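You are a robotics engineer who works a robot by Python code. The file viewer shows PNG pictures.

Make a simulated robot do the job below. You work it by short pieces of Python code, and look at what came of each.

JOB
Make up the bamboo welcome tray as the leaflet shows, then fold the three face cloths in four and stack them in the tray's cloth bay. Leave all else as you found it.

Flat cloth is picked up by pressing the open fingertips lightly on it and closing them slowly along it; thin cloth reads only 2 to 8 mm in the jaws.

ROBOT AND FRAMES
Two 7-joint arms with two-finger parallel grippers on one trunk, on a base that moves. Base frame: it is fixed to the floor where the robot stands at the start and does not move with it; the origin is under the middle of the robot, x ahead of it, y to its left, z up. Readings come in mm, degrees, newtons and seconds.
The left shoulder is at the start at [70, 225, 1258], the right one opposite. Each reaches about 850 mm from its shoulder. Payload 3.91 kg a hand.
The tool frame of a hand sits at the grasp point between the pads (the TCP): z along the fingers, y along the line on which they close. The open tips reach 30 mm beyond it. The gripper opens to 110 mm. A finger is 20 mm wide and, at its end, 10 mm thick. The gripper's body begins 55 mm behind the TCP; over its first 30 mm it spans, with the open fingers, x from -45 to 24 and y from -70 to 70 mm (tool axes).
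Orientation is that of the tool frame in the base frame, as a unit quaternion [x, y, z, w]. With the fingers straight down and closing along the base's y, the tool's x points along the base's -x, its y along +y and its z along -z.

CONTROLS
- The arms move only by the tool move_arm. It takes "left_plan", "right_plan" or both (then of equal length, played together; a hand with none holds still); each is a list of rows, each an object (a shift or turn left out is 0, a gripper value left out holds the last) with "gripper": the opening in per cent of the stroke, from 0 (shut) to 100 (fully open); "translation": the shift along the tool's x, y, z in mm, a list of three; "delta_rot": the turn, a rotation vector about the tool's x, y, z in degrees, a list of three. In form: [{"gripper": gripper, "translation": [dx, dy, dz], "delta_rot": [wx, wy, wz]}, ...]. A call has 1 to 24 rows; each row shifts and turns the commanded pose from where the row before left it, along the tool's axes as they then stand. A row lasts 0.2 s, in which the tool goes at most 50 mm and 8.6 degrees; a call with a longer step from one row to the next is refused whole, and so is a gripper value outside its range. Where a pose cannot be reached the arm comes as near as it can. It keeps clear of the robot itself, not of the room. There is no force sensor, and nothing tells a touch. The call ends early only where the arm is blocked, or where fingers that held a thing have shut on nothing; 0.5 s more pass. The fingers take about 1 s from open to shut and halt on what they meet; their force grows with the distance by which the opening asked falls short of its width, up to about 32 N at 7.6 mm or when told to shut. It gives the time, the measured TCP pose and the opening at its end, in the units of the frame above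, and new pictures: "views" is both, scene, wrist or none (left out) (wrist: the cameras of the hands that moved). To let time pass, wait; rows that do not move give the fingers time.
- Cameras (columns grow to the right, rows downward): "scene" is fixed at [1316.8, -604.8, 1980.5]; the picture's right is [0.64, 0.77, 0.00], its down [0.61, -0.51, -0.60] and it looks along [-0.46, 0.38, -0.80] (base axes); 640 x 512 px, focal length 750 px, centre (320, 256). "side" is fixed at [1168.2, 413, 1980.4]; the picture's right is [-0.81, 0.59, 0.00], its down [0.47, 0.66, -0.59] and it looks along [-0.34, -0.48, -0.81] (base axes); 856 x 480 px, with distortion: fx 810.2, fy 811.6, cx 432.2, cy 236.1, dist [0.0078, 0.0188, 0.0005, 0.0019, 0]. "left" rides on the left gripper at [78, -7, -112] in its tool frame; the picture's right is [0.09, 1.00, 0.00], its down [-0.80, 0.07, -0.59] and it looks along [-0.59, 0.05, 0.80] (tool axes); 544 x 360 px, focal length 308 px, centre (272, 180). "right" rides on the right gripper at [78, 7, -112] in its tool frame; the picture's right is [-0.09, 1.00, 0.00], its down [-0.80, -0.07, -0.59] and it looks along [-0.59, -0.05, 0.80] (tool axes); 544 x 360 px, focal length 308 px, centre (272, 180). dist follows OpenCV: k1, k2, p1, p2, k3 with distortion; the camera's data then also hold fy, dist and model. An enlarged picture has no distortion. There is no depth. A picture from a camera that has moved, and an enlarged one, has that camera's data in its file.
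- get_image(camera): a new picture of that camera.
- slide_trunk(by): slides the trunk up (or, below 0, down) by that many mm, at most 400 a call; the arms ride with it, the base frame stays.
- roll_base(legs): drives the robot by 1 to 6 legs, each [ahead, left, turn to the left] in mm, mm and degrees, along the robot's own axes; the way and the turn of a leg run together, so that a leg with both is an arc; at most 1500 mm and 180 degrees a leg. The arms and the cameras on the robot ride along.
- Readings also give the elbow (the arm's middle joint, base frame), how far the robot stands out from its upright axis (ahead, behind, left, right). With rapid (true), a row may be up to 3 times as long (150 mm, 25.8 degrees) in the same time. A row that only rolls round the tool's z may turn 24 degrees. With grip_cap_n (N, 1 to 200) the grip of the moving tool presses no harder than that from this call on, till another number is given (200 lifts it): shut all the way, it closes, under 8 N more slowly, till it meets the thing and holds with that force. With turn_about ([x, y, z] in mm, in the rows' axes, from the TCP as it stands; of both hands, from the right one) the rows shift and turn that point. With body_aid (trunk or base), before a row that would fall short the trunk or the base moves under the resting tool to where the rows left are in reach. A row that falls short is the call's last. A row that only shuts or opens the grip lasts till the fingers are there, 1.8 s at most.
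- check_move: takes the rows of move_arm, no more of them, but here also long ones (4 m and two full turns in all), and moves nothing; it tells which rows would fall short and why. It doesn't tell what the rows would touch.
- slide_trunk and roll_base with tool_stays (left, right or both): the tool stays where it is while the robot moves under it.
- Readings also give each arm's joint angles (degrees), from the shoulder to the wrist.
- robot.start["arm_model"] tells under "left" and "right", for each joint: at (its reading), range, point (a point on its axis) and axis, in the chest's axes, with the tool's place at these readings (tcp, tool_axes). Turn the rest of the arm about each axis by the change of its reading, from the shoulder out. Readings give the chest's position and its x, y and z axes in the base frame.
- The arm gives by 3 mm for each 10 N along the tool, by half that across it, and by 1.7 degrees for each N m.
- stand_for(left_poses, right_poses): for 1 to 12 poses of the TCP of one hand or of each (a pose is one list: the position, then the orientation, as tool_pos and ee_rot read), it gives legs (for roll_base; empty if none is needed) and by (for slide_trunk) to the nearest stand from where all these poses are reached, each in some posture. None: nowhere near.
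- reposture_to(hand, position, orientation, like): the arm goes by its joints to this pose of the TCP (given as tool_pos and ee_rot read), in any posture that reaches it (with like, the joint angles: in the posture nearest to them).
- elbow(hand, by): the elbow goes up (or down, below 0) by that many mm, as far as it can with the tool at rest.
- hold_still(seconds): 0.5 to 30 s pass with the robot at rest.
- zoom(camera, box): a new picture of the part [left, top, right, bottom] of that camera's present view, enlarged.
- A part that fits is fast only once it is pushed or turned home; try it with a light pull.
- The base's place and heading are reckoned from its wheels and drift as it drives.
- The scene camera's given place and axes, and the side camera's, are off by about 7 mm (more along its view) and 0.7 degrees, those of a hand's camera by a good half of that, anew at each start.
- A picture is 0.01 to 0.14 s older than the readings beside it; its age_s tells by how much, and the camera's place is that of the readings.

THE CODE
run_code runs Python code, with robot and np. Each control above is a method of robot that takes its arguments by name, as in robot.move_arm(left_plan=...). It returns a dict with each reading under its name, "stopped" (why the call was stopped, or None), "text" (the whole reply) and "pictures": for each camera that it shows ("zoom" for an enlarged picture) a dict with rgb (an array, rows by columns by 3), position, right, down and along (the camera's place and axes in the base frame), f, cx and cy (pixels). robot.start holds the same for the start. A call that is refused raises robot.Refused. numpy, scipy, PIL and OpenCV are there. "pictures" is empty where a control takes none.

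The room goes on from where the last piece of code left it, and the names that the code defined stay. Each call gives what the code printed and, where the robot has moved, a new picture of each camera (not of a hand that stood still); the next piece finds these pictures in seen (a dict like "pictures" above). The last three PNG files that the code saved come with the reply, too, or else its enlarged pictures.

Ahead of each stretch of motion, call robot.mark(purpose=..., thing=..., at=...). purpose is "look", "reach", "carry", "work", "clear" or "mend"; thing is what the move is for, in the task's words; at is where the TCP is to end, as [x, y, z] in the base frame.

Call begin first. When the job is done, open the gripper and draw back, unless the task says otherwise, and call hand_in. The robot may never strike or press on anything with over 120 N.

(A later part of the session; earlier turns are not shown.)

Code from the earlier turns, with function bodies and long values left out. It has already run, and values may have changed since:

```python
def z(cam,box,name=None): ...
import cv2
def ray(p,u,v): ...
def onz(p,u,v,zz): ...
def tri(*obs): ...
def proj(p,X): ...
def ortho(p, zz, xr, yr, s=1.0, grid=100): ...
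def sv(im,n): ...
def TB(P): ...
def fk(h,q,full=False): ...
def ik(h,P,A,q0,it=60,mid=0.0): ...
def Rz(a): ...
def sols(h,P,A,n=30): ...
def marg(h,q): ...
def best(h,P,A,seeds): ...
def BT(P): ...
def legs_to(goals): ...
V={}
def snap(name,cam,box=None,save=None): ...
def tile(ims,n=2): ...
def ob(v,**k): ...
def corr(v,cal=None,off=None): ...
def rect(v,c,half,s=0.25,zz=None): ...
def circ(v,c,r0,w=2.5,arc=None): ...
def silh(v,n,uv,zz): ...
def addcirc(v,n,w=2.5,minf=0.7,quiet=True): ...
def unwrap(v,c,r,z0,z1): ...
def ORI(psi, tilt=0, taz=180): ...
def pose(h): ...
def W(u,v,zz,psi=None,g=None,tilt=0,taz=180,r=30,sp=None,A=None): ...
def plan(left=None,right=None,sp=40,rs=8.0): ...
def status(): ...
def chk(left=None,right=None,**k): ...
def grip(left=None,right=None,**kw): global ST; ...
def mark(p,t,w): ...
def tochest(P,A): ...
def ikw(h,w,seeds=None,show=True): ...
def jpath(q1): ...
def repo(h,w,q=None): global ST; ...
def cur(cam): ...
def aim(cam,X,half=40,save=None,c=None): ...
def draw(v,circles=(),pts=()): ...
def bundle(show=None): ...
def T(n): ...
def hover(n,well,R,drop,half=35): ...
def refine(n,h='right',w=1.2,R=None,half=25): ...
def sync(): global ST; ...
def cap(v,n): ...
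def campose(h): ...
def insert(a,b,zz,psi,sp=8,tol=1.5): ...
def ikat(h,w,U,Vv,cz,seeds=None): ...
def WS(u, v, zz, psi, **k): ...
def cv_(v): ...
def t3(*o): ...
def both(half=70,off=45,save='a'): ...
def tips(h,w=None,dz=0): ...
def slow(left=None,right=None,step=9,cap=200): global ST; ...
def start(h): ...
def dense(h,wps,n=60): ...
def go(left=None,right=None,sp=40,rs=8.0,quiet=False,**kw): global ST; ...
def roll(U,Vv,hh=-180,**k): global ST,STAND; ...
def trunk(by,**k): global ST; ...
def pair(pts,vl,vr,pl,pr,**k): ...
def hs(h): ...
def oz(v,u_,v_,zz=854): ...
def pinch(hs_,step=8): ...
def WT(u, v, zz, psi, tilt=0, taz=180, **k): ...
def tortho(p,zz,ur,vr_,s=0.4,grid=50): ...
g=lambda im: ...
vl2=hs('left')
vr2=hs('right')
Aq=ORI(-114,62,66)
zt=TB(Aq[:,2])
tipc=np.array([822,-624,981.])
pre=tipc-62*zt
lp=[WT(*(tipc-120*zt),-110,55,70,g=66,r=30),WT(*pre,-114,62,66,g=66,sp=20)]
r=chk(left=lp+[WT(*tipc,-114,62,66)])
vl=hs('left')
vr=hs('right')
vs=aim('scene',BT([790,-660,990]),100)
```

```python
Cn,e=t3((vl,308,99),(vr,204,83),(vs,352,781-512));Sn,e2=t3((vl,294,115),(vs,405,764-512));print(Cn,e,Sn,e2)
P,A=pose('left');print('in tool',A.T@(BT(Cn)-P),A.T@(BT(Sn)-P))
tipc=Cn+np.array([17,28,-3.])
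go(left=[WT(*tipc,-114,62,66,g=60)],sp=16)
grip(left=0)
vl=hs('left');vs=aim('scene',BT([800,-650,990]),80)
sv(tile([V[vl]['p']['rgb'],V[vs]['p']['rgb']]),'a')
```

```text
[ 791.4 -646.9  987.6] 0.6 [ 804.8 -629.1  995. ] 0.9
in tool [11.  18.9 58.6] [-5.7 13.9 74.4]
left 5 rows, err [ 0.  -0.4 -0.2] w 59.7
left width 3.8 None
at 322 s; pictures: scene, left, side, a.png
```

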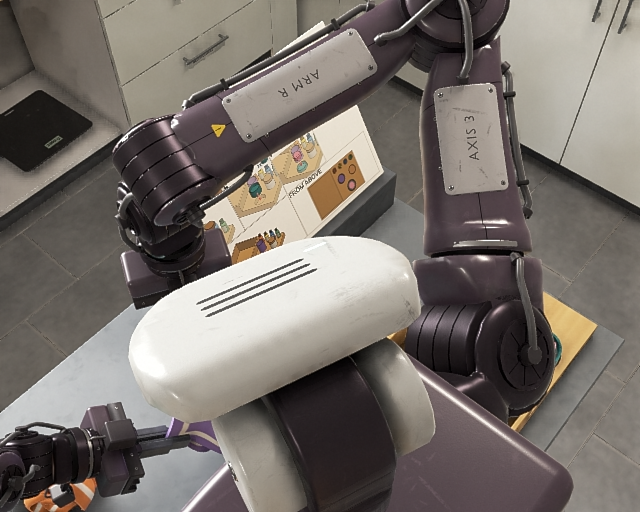

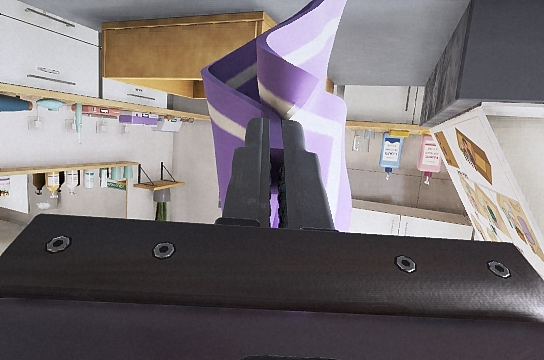

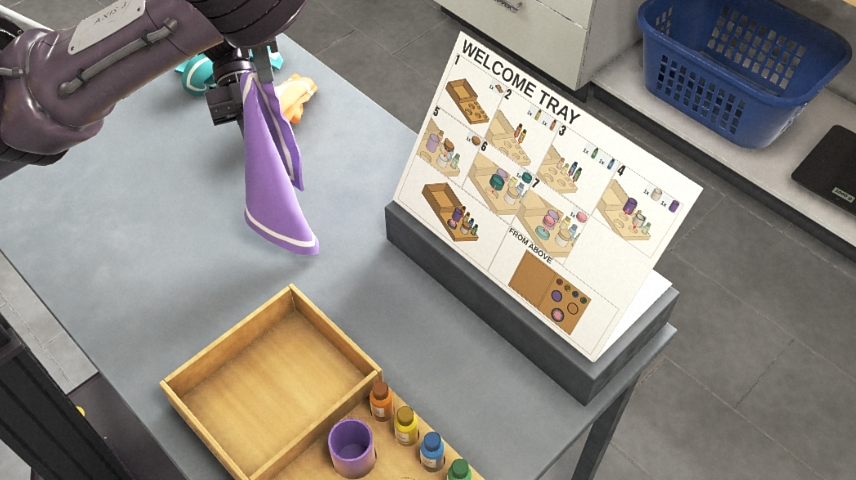

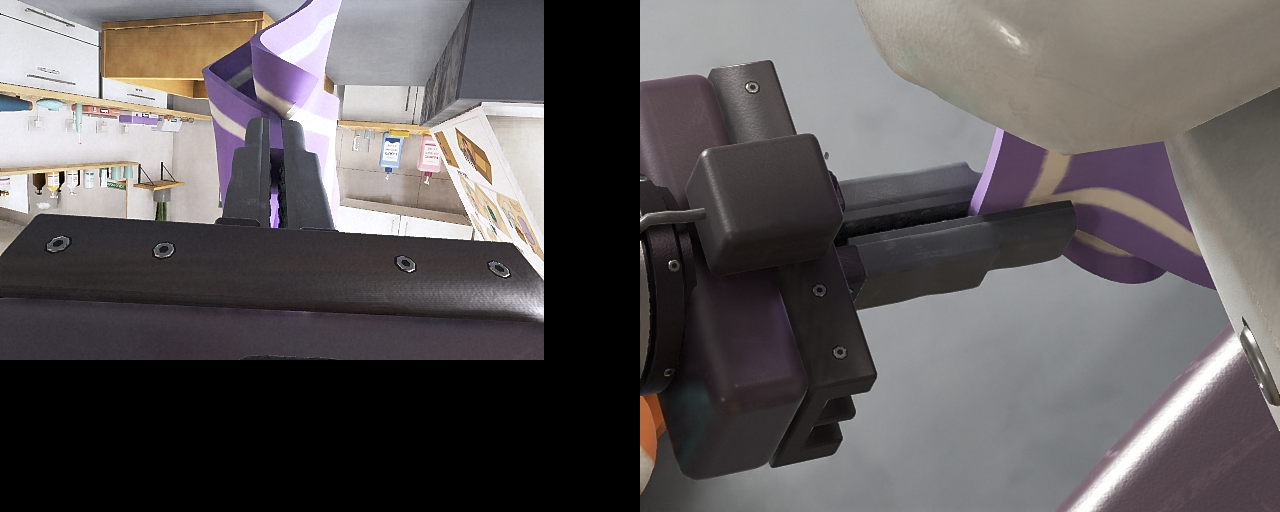

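```python
lp=[WT(812,-680,1040,-105,40,76,r=60),WT(815,-718,1120,-90)]
rp=[WT(808,-530,1170,143,r=60),WT(815,-505,1135,135)]
r=chk(left=lp,right=rp,sp=25);assert 'every row' in r['text']
mark('mend','purple face cloth',rp[-1]);go(left=lp,right=rp,sp=25,rs=6);status()
v=aim('side',BT([800,-600,1000]),180,save='a')
for h,w in (('left',WT(1060,-718,1080,-90)),('right',WT(1060,-505,1080,135)),('left',WT(1060,-718,1080,-90,15,0)),('right',WT(1060,-505,1080,135,15,0)),('left',WT(775,-718,858,-90)),('right',WT(775,-505,858,135)),('left',WT(775,-718,858,-90,15,0))): print(h,ikat(h,w,1330,-700,1413))
```

```text
10 rows: every row is in reach
left 13 rows, err [0.1 0.  0. ] w 3.7
right 13 rows, err [ 0.6 -0.6 -0.3] w 4.0
left [ 815.1 -718.  1150. ] psi 269.9 tilt 0.0 w 3.7 [ 109.   13. -109.  111.  -70.   12.   96.] elb [ 846. -992. 1504.]
right [ 815.6 -505.6 1164.7] psi 134.7 tilt 0.2 w 4.0 [ 128.   50. -130.  128.  -68.   12.   27.] elb [ 959. -273. 1528.]
t 327.7 stopped None
left (array([ 107.,   11., -112.,  128.,  -65.,    2.,  115.]), 16, array([ 975., -964., 1493.]), array([1060., -718., 1300.]))
right (array([  93.,   60., -105.,  144.,  -82.,   -9.,   38.]), 0, array([1096., -225., 1418.]), array([1060., -505., 1300.]))
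left (array([ 103.,   15., -112.,  119.,  -64.,   17.,  103.]), 20, array([ 974., -986., 1475.]), array([1003., -718., 1293.]))
right (array([ 106.,   53., -119.,  133.,  -75.,   11.,   32.]), 9, array([1072., -248., 1459.]), array([1003., -505., 1292.]))
left (array([  65.,  -16., -124.,   16.,  -59.,   17.,   44.]), 7, array([1009., -827., 1286.]), array([ 775., -718., 1078.]))
right (array([  69.,   18., -109.,   47.,  -58.,    2.,  -12.]), 26, array([ 993., -399., 1304.]), array([ 775., -505., 1078.]))
left None
at 328 s; pictures: scene, right, left, side, a.png
```

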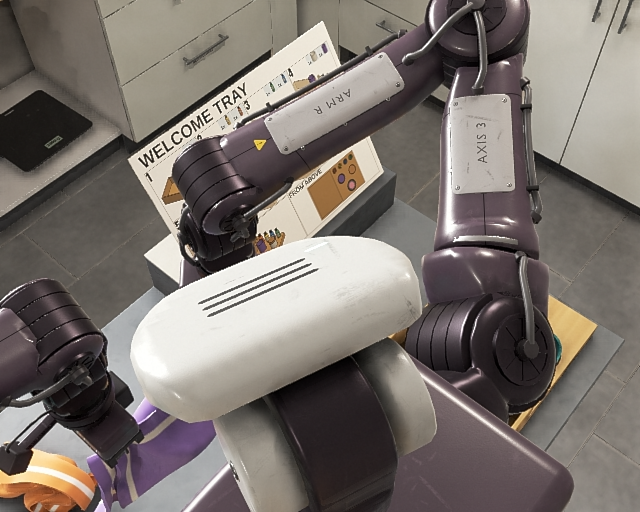

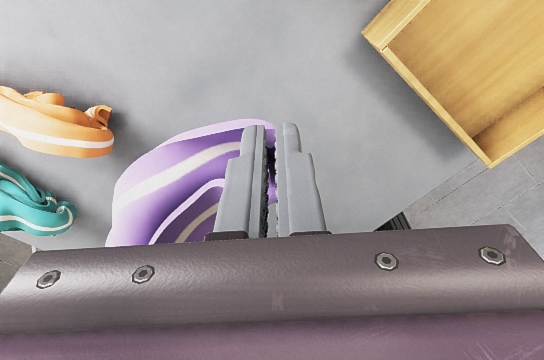

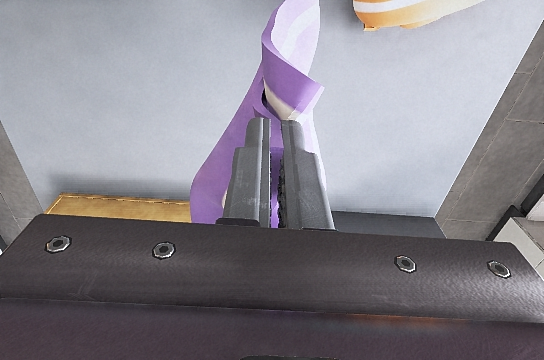

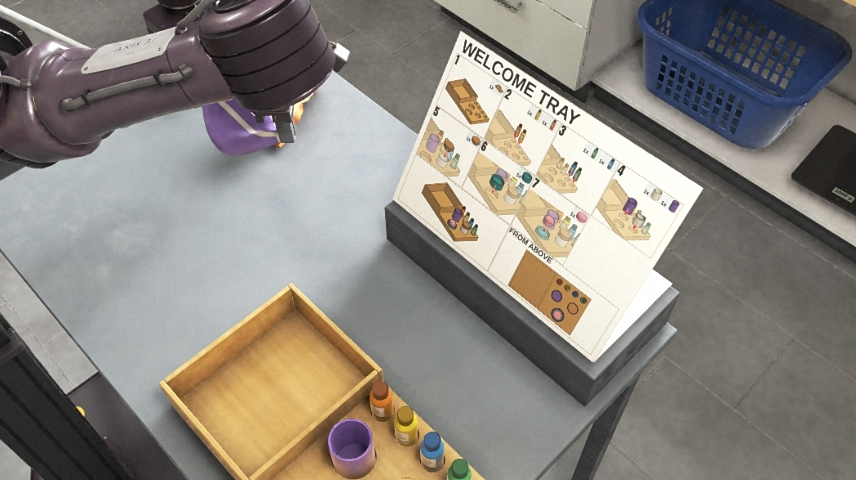

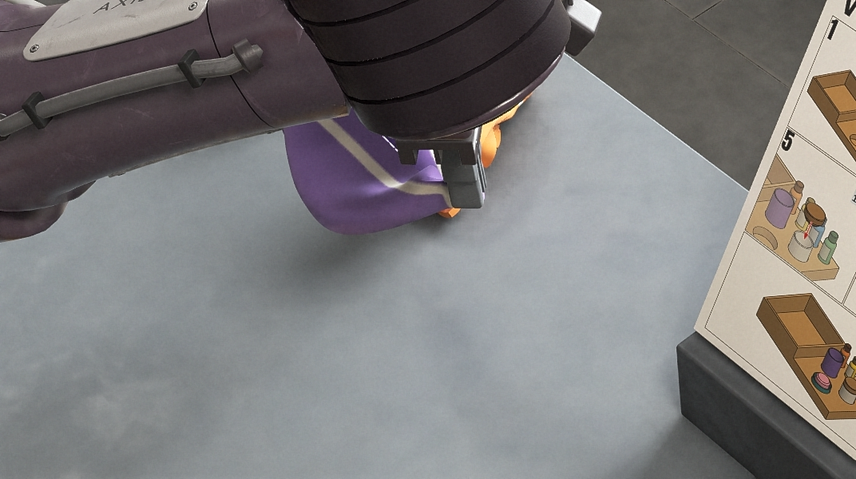

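```python
ST=robot.hold_still(seconds=2)
vs=aim('scene',BT([810,-660,1020]),150,save='a');vr=aim('right',BT([815,-580,1040]),90);vl=aim('left',BT([815,-720,980]),110)
sv(tile([V[vl]['p']['rgb'],V[vr]['p']['rgb']]),'b');v=aim('side',BT([815,-600,1050]),110,save='c')
```

```text
at 330 s; pictures: scene, side, a.png, b.png, c.png
```

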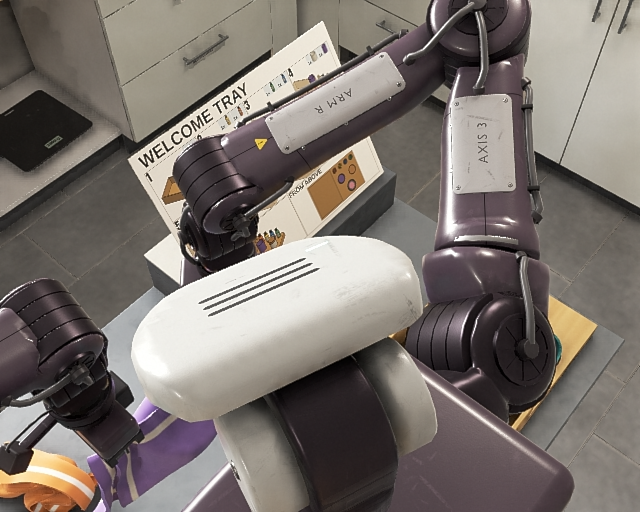

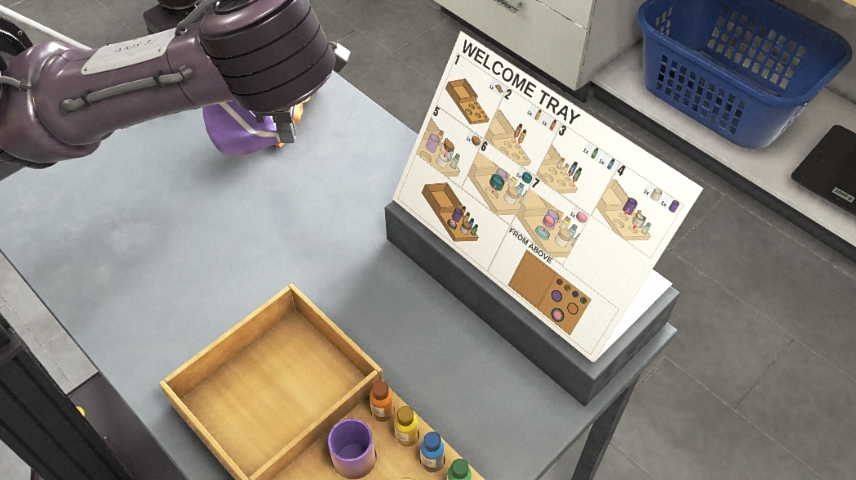

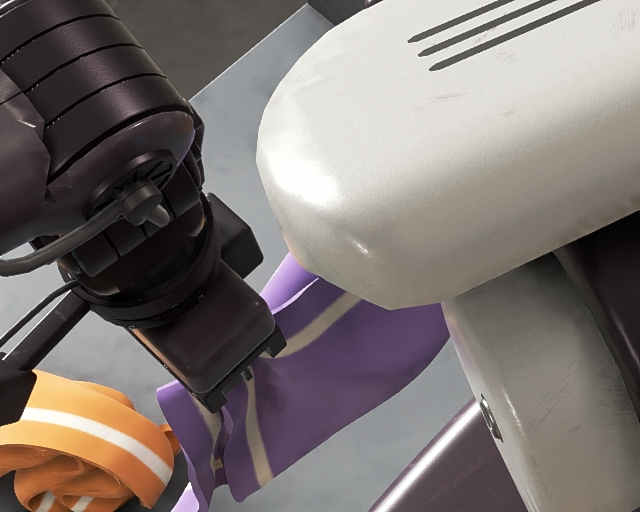

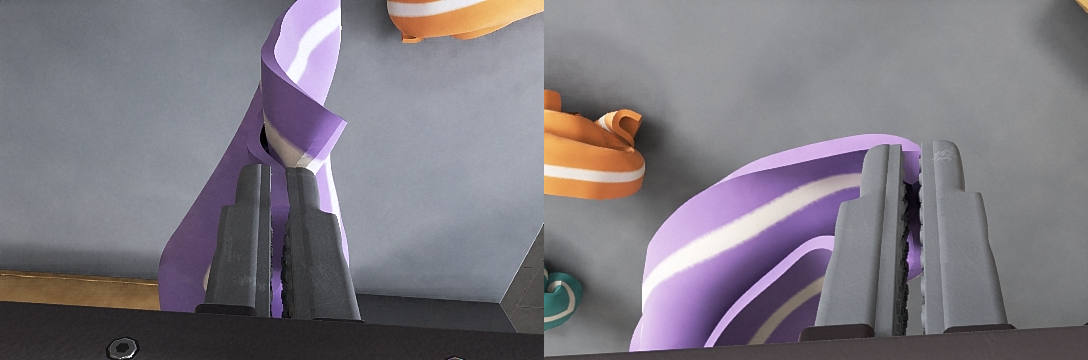

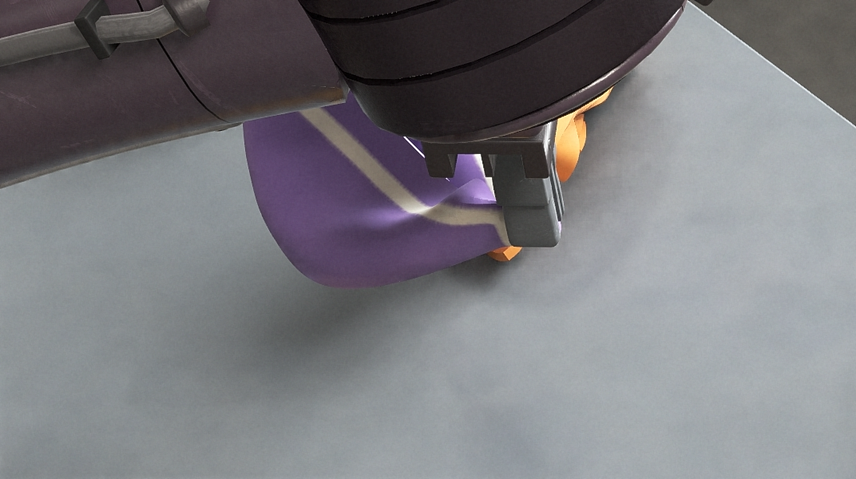

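```python
lp=[WT(812,-680,1040,-105,40,76,r=60),WT(*(tipc+[8,-10,5]),-114,62,66)]
rp=[WT(808,-530,1170,143,r=60),WT(800,-560,1205,150)]
go(left=lp,right=rp,sp=25,rs=6)
vl=hs('left');i0=V[vl]['p']['rgb'];vr=hs('right');i1=V[vr]['p']['rgb']
go(left=[WT(*(tipc+[8,-10,5]-3*zt),-114,62,66,g=44,r=0,sp=1),WT(*(tipc+[8,-10,5]-60*zt),-114,62,66,g=44,sp=15)])
ST=robot.hold_still(seconds=5)
vl=hs('left');vr=hs('right');vs=aim('scene',BT([790,-640,990]),90)
sv(tile([i0,i1,V[vl]['p']['rgb'],V[vr]['p']['rgb']]),'a');sv(V[vs]['p']['rgb'],'b')
```

```text
left 13 rows, err [ 0.4 -1.2 -0.1] w 3.5
right 13 rows, err [ 0.3 -0.7 -0.1] w 4.0
left 8 rows, err [-0.3 -0.5 -0.2] w 44.0
at 341 s; pictures: scene, right, left, side, a.png, b.png
```

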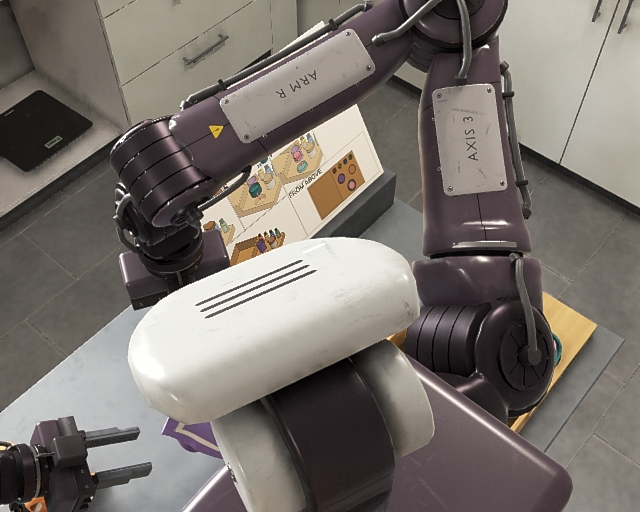

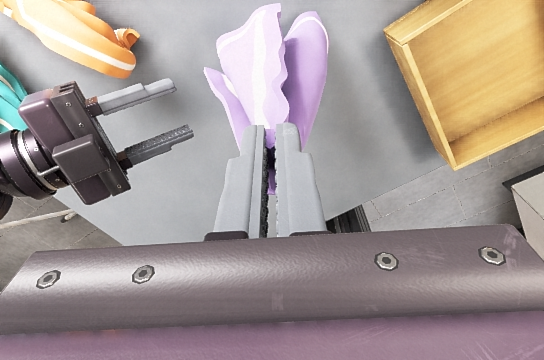

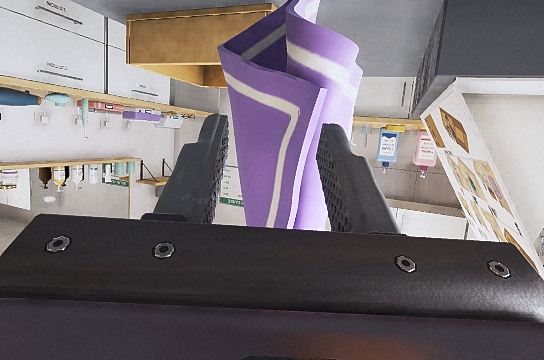

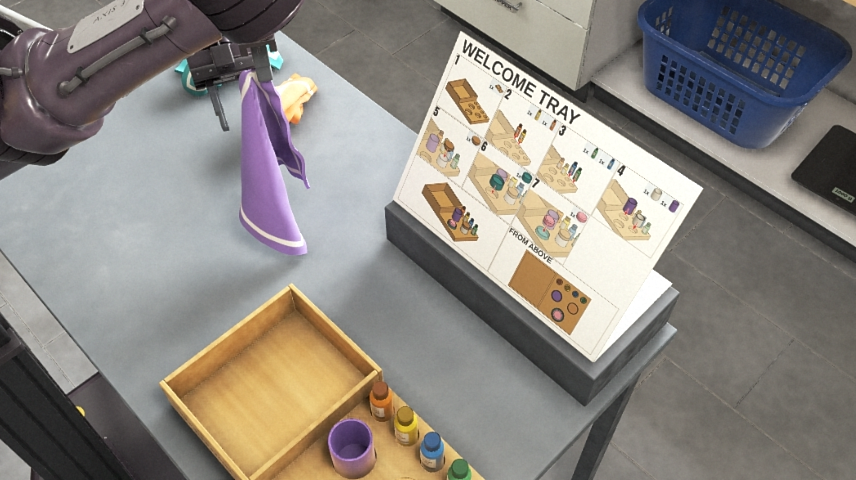

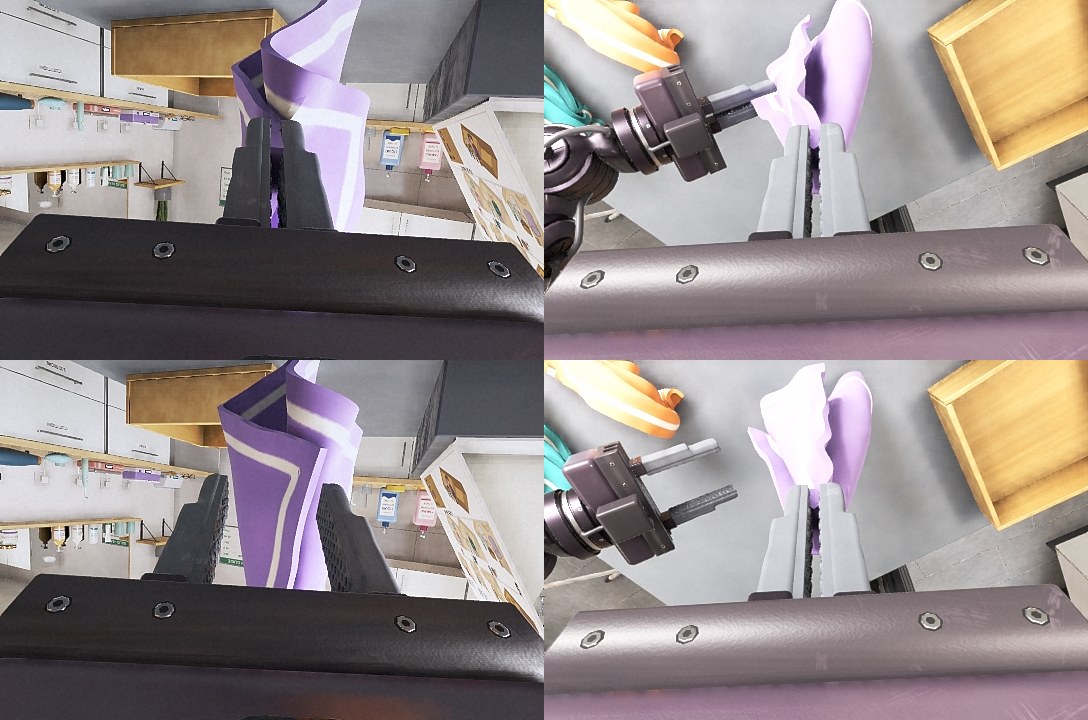

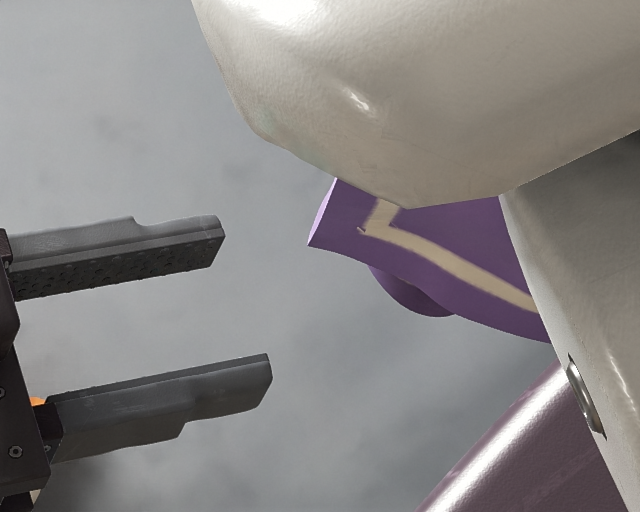

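```python
ST=robot.hold_still(seconds=6);status()
v1=aim('left',BT([790,-635,980]),55);v2=aim('right',BT([785,-625,980]),55);vs=aim('scene',BT([790,-640,990]),60)
sv(tile([V[v1]['p']['rgb'],(255*(V[v2]['p']['rgb']/255.)**1.6).astype(np.uint8),V[vs]['p']['rgb']]),'a')
```

```text
left [ 784.  -701.9 1031.5] psi 246.2 tilt 61.7 w 44.0 [  76.   33. -115.   86.  -21.   43.   40.] elb [  877. -1091.  1340.]
right [ 800.3 -561.  1235.1] psi 149.7 tilt 0.0 w 4.0 [ 133.   40. -121.  124.  -71.   26.   20.] elb [ 946. -314. 1571.]
t 347.2 stopped None
at 347 s; pictures: scene, side, a.png
```

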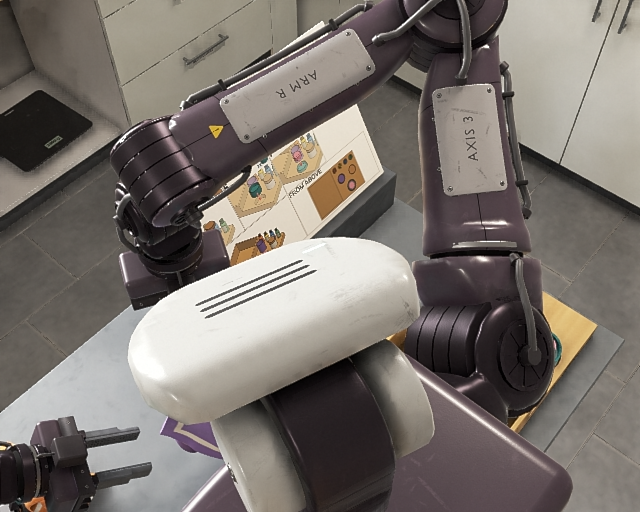

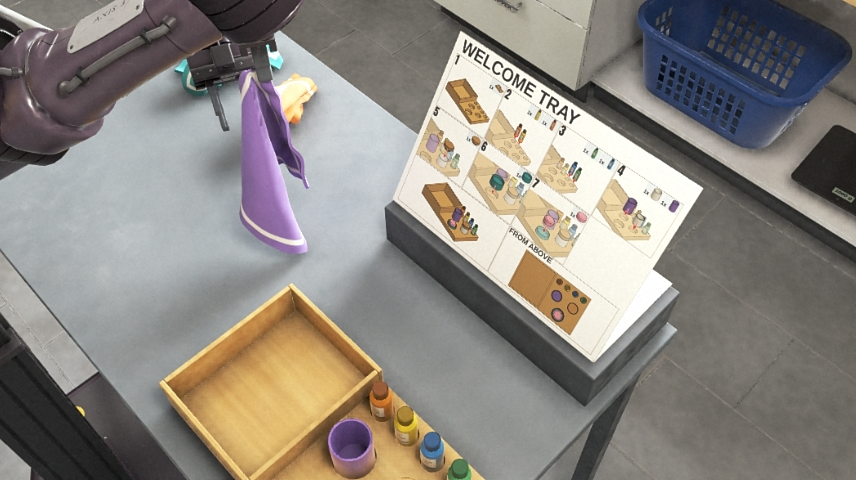

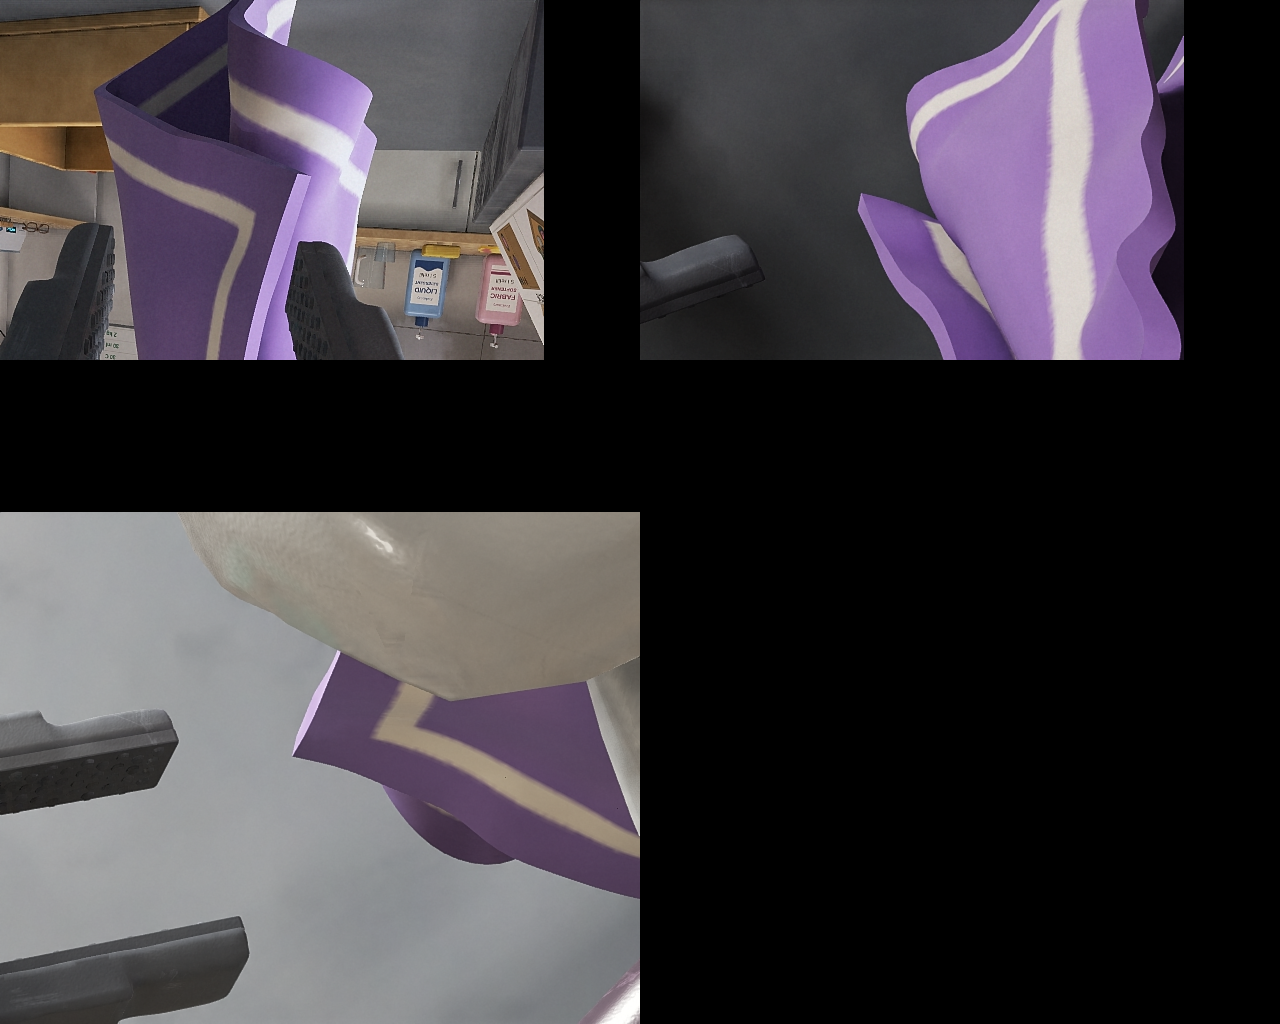

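```python
status()
print(t3((v1,304,175),(v2,222,194),(vs,294,244)))
print(t3((v1,304,175),(v2,222,194)))
print(t3((v1,372,95),(v2,267,100)))
print(t3((v1,254,213),(vs,373,227)))
a=hs('left');b=hs('right')
```

```text
left [ 784.  -701.9 1031.5] psi 246.2 tilt 61.7 w 44.0 [  76.   33. -115.   86.  -21.   43.   40.] elb [  877. -1091.  1340.]
right [ 800.3 -561.  1235.1] psi 149.7 tilt 0.0 w 4.0 [ 133.   40. -121.  124.  -71.   26.   20.] elb [ 946. -314. 1571.]
t 347.2 stopped None
(array([ 778.7, -639.9,  985.9]), np.float64(1.5))
(array([ 778.3, -638.7,  986.6]), np.float64(0.5))
(array([ 766.1, -617.1,  958.6]), np.float64(1.6))
(array([ 796.1, -628.1,  997.3]), np.float64(0.1))
at 347 s; pictures: none, as the robot has not moved
```

```python
from PIL import Image
Image.fromarray(V[a]['p']['rgb']).resize((1088,720)).save('a.png')
Image.fromarray(V[b]['p']['rgb']).resize((1088,720)).save('b.png')
s1=aim('scene',BT([790,-610,1060]),220)
s2=aim('side',BT([790,-610,1060]),220)
im1=V[s1]['p']['rgb'];im2=V[s2]['p']['rgb']
print(im1.shape,im2.shape)
h=max(im1.shape[0],im2.shape[0])
im=np.zeros((h,im1.shape[1]+im2.shape[1],3),np.uint8);im[:im1.shape[0],:im1.shape[1]]=im1;im[:im2.shape[0],im1.shape[1]:]=im2
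Image.fromarray(im).save('c.png')
```

```text
(512, 640, 3) (479, 856, 3)
at 347 s; pictures: a.png, b.png, c.png
```

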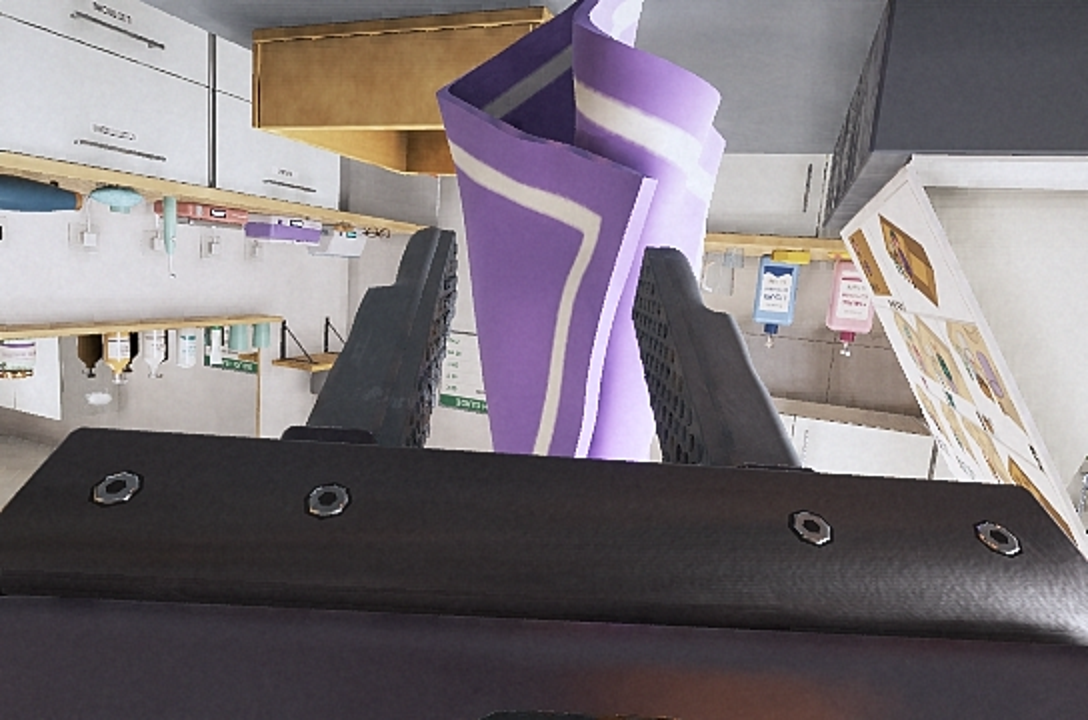

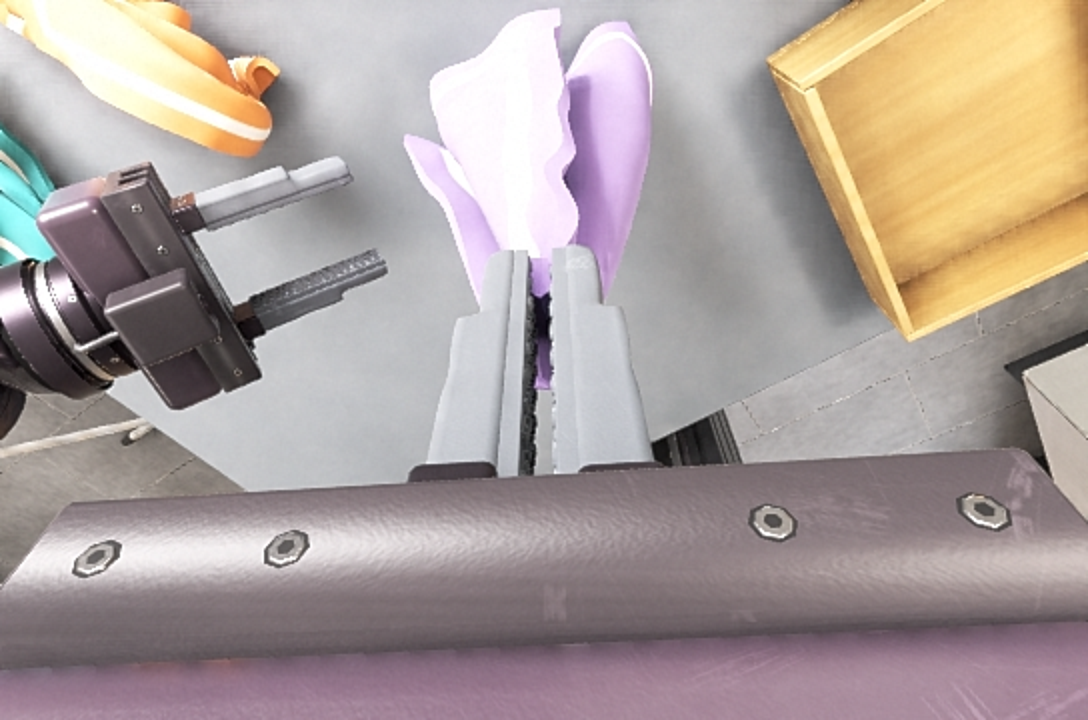

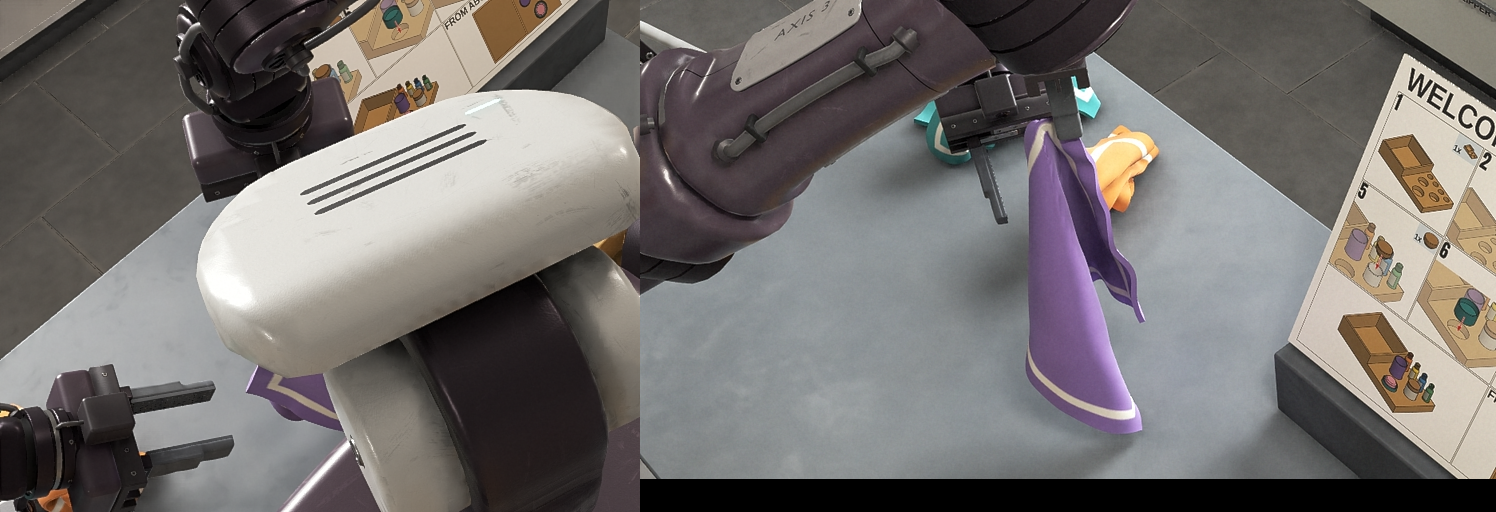

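```python
C=np.array([778.5,-639,986]);S=np.array([796.1,-628.1,997.3])
az=50
zt=np.array([np.cos(np.radians(az))*np.sin(np.radians(62)),np.sin(np.radians(az))*np.sin(np.radians(62)),-np.cos(np.radians(62))])
nn=np.array([np.sin(np.radians(az)),-np.cos(np.radians(az)),0])
T=np.array([796,-622,998.])
print((C-T)@nn,(S-T)@nn,(np.array([766,-617,958.6])-T)@nn,(C-T)@zt)
Lw=[WT(*(T-38*zt),az-180,62,az,g=26,r=10),WT(*T,az-180,62,az,g=26,sp=12)]
chk(left=Lw)
```

```text
-2.4783883899109456 3.99760886339982 -26.195271342002037 -15.79683791895669
7 rows: every row is in reach
at 347 s; pictures: scene, side
```

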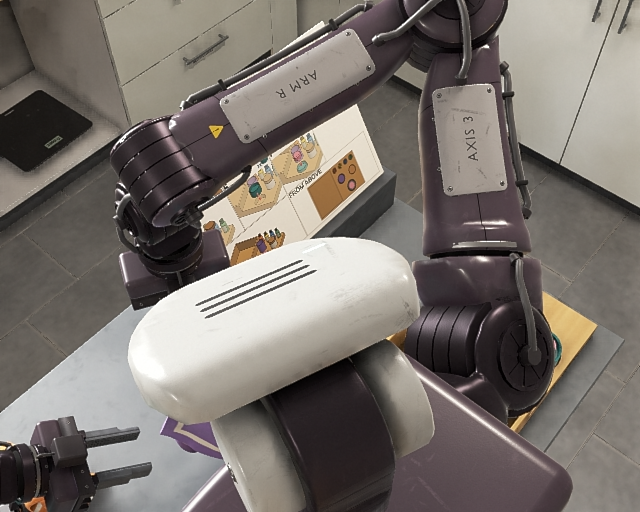

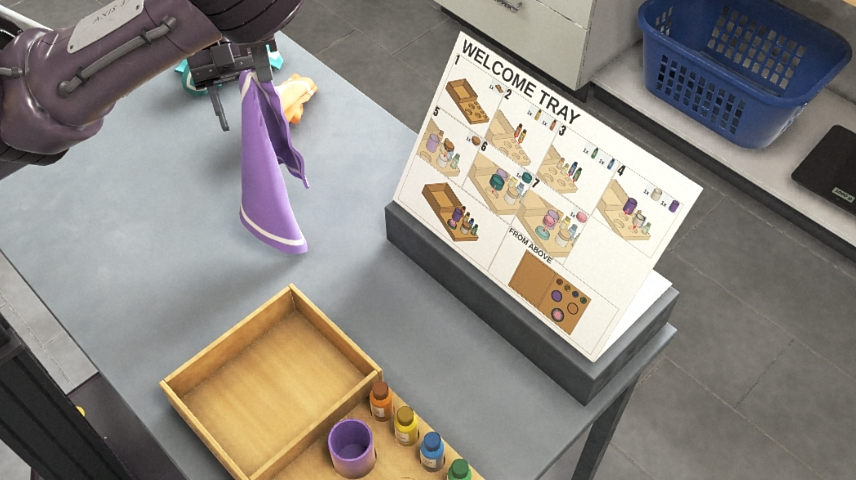

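```python
T=np.array([796,-622,1000.])+4*zt
Lw=[WT(*(T-42*zt),az-180,62,az,g=26,r=10),WT(*T,az-180,62,az,g=26,sp=12)]
mark('mend','purple face cloth',Lw[-1])
go(left=Lw)
a=hs('left');b=aim('right',BT(T),70)
Image.fromarray(V[a]['p']['rgb']).resize((1088,720)).save('a.png')
Image.fromarray(V[b]['p']['rgb']).resize((1088,720)).save('b.png')
```

```text
left 7 rows, err [-0.4  0.5  0.2] w 26.1
at 349 s; pictures: scene, left, side, a.png, b.png
```

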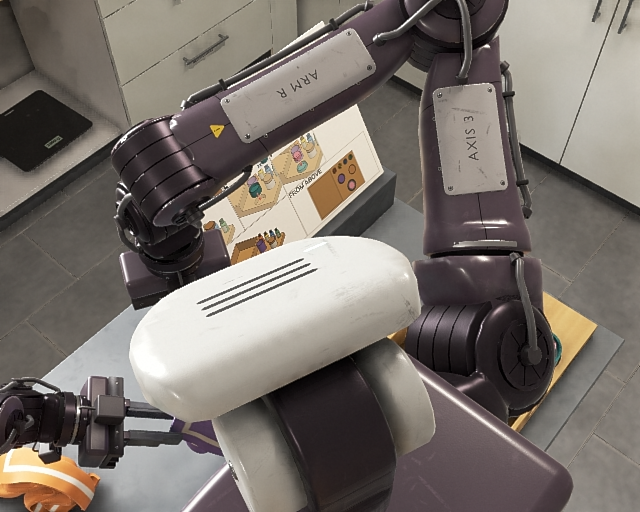

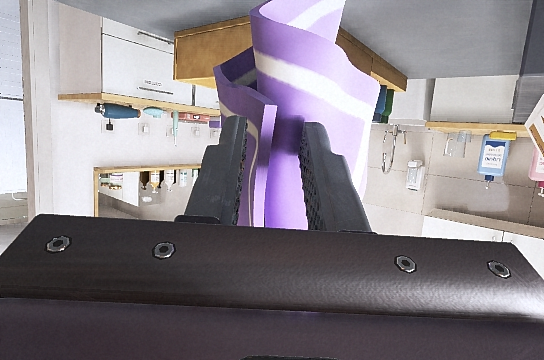

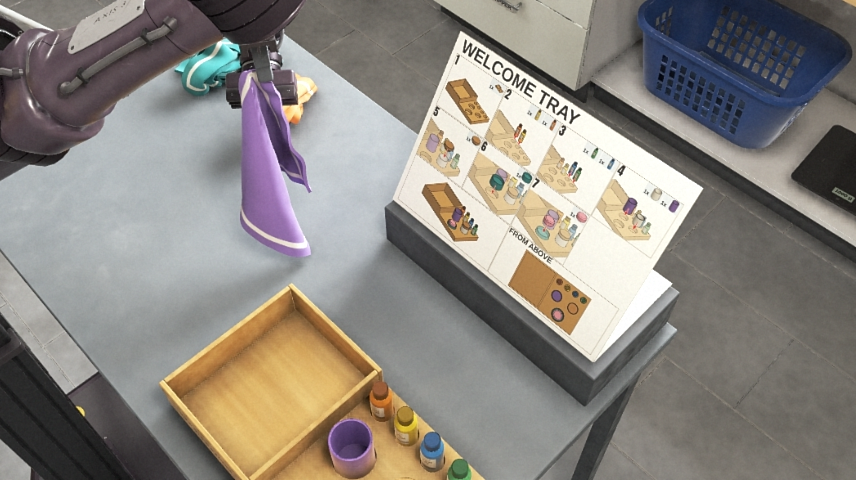

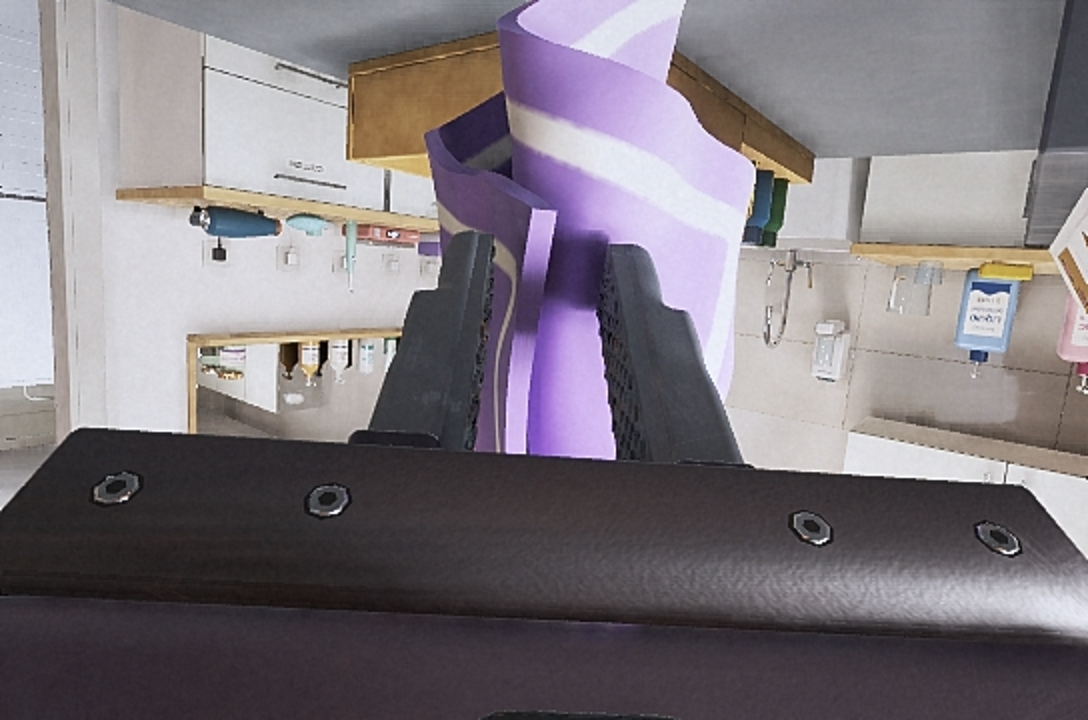

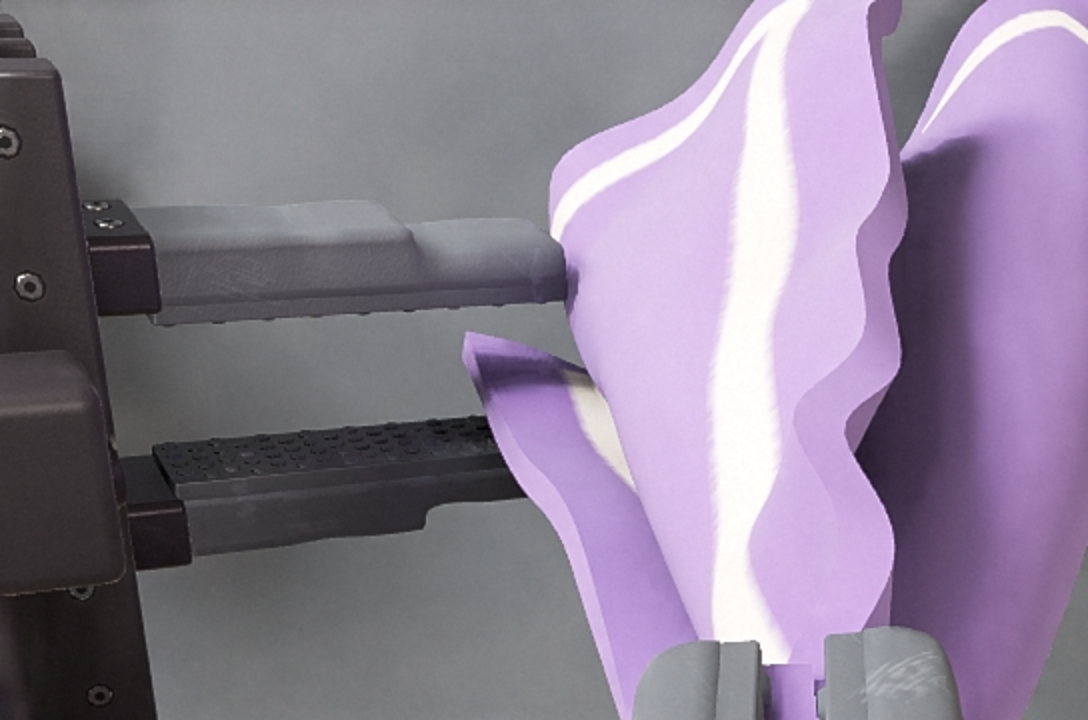

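```python
grip(left=0)
a=hs('left');b=aim('right',BT(T),70)
Image.fromarray(V[a]['p']['rgb']).resize((1088,720)).save('a.png')
Image.fromarray(V[b]['p']['rgb']).resize((1088,720)).save('b.png')
```

```text
left width 3.8 None
at 352 s; pictures: scene, left, side, a.png, b.png
```

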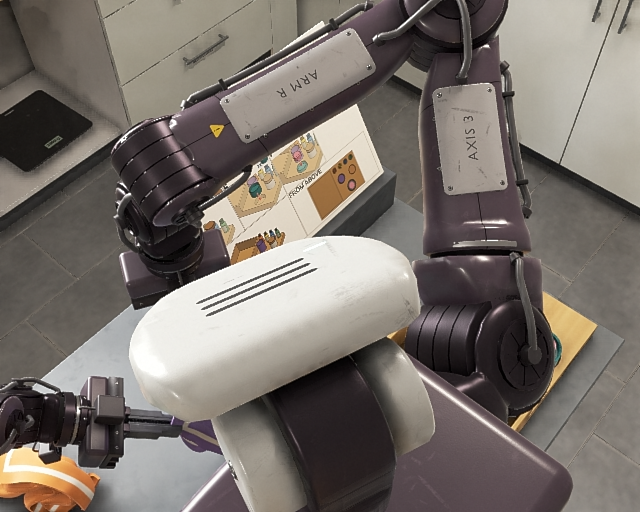

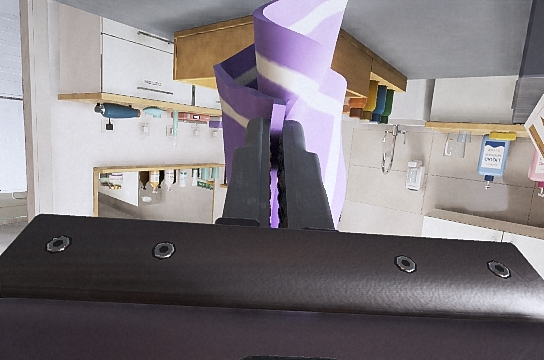

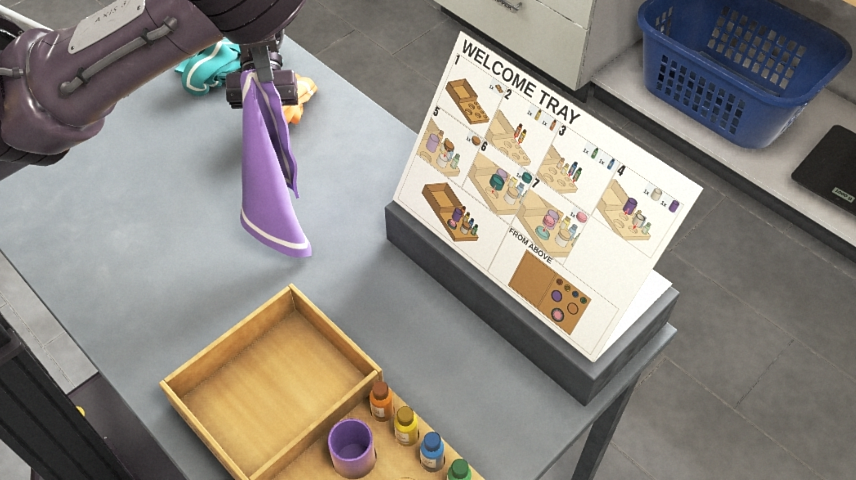

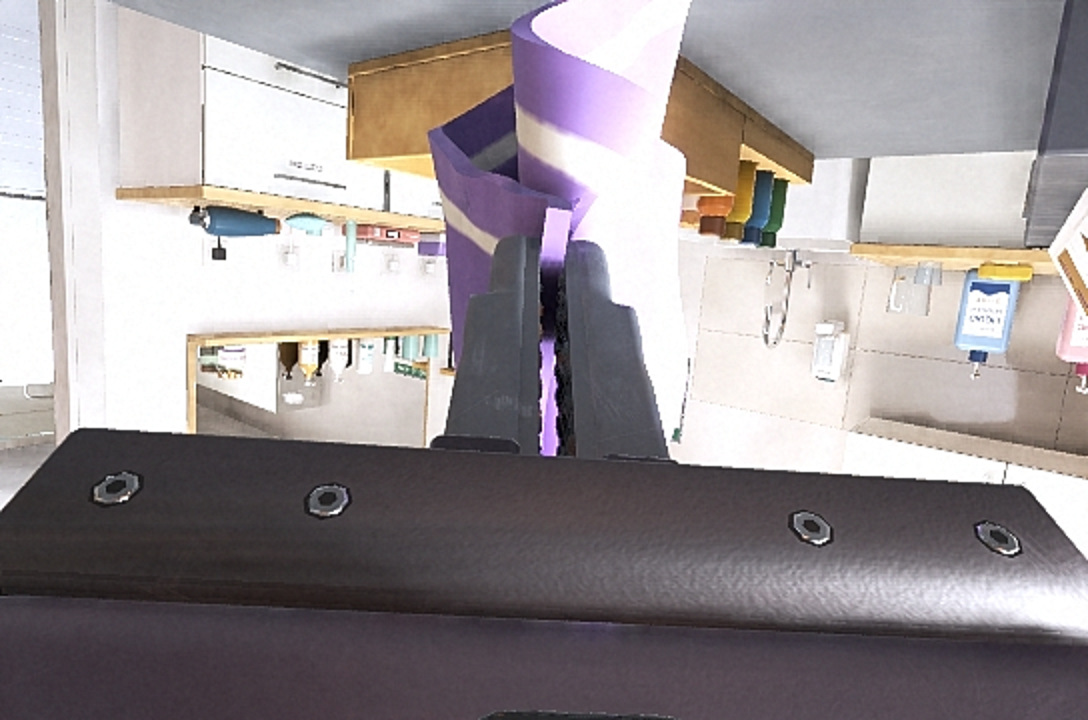

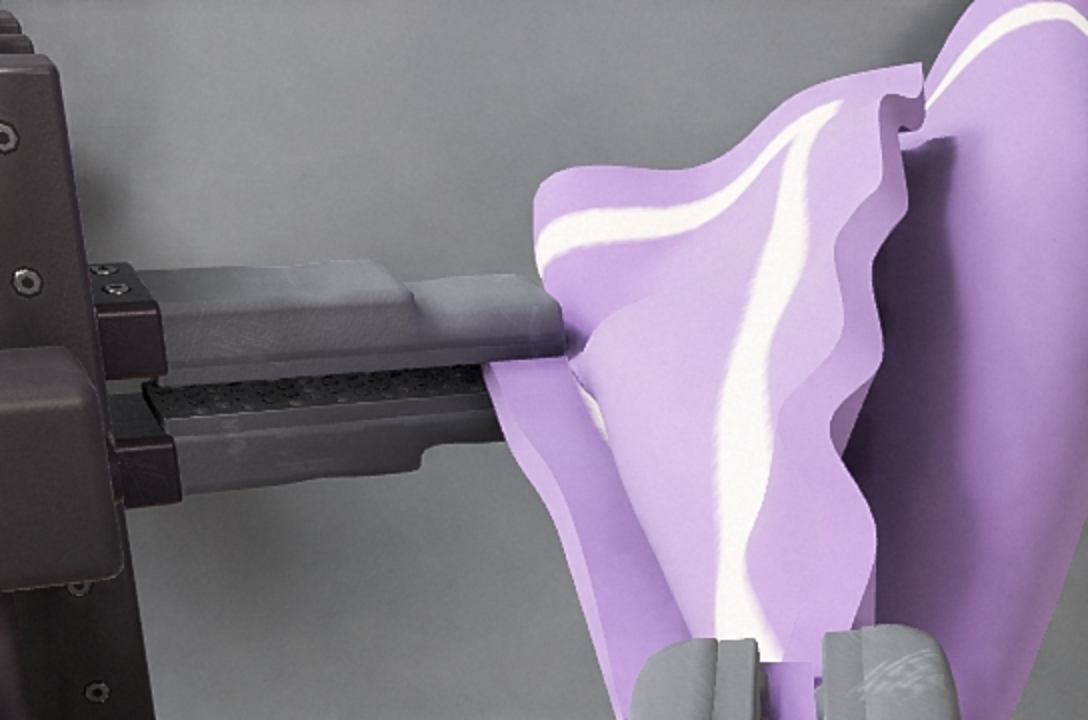

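```python
b=aim('right',BT(T),30)
snap('z1','left',[210,60,360,160])
Image.fromarray(V['z1']['p']['rgb']).resize((1088,720)).save('a.png')
Image.fromarray(V[b]['p']['rgb']).resize((1088,720)).save('b.png')
```

```text
at 354 s; pictures: a.png, b.png
```

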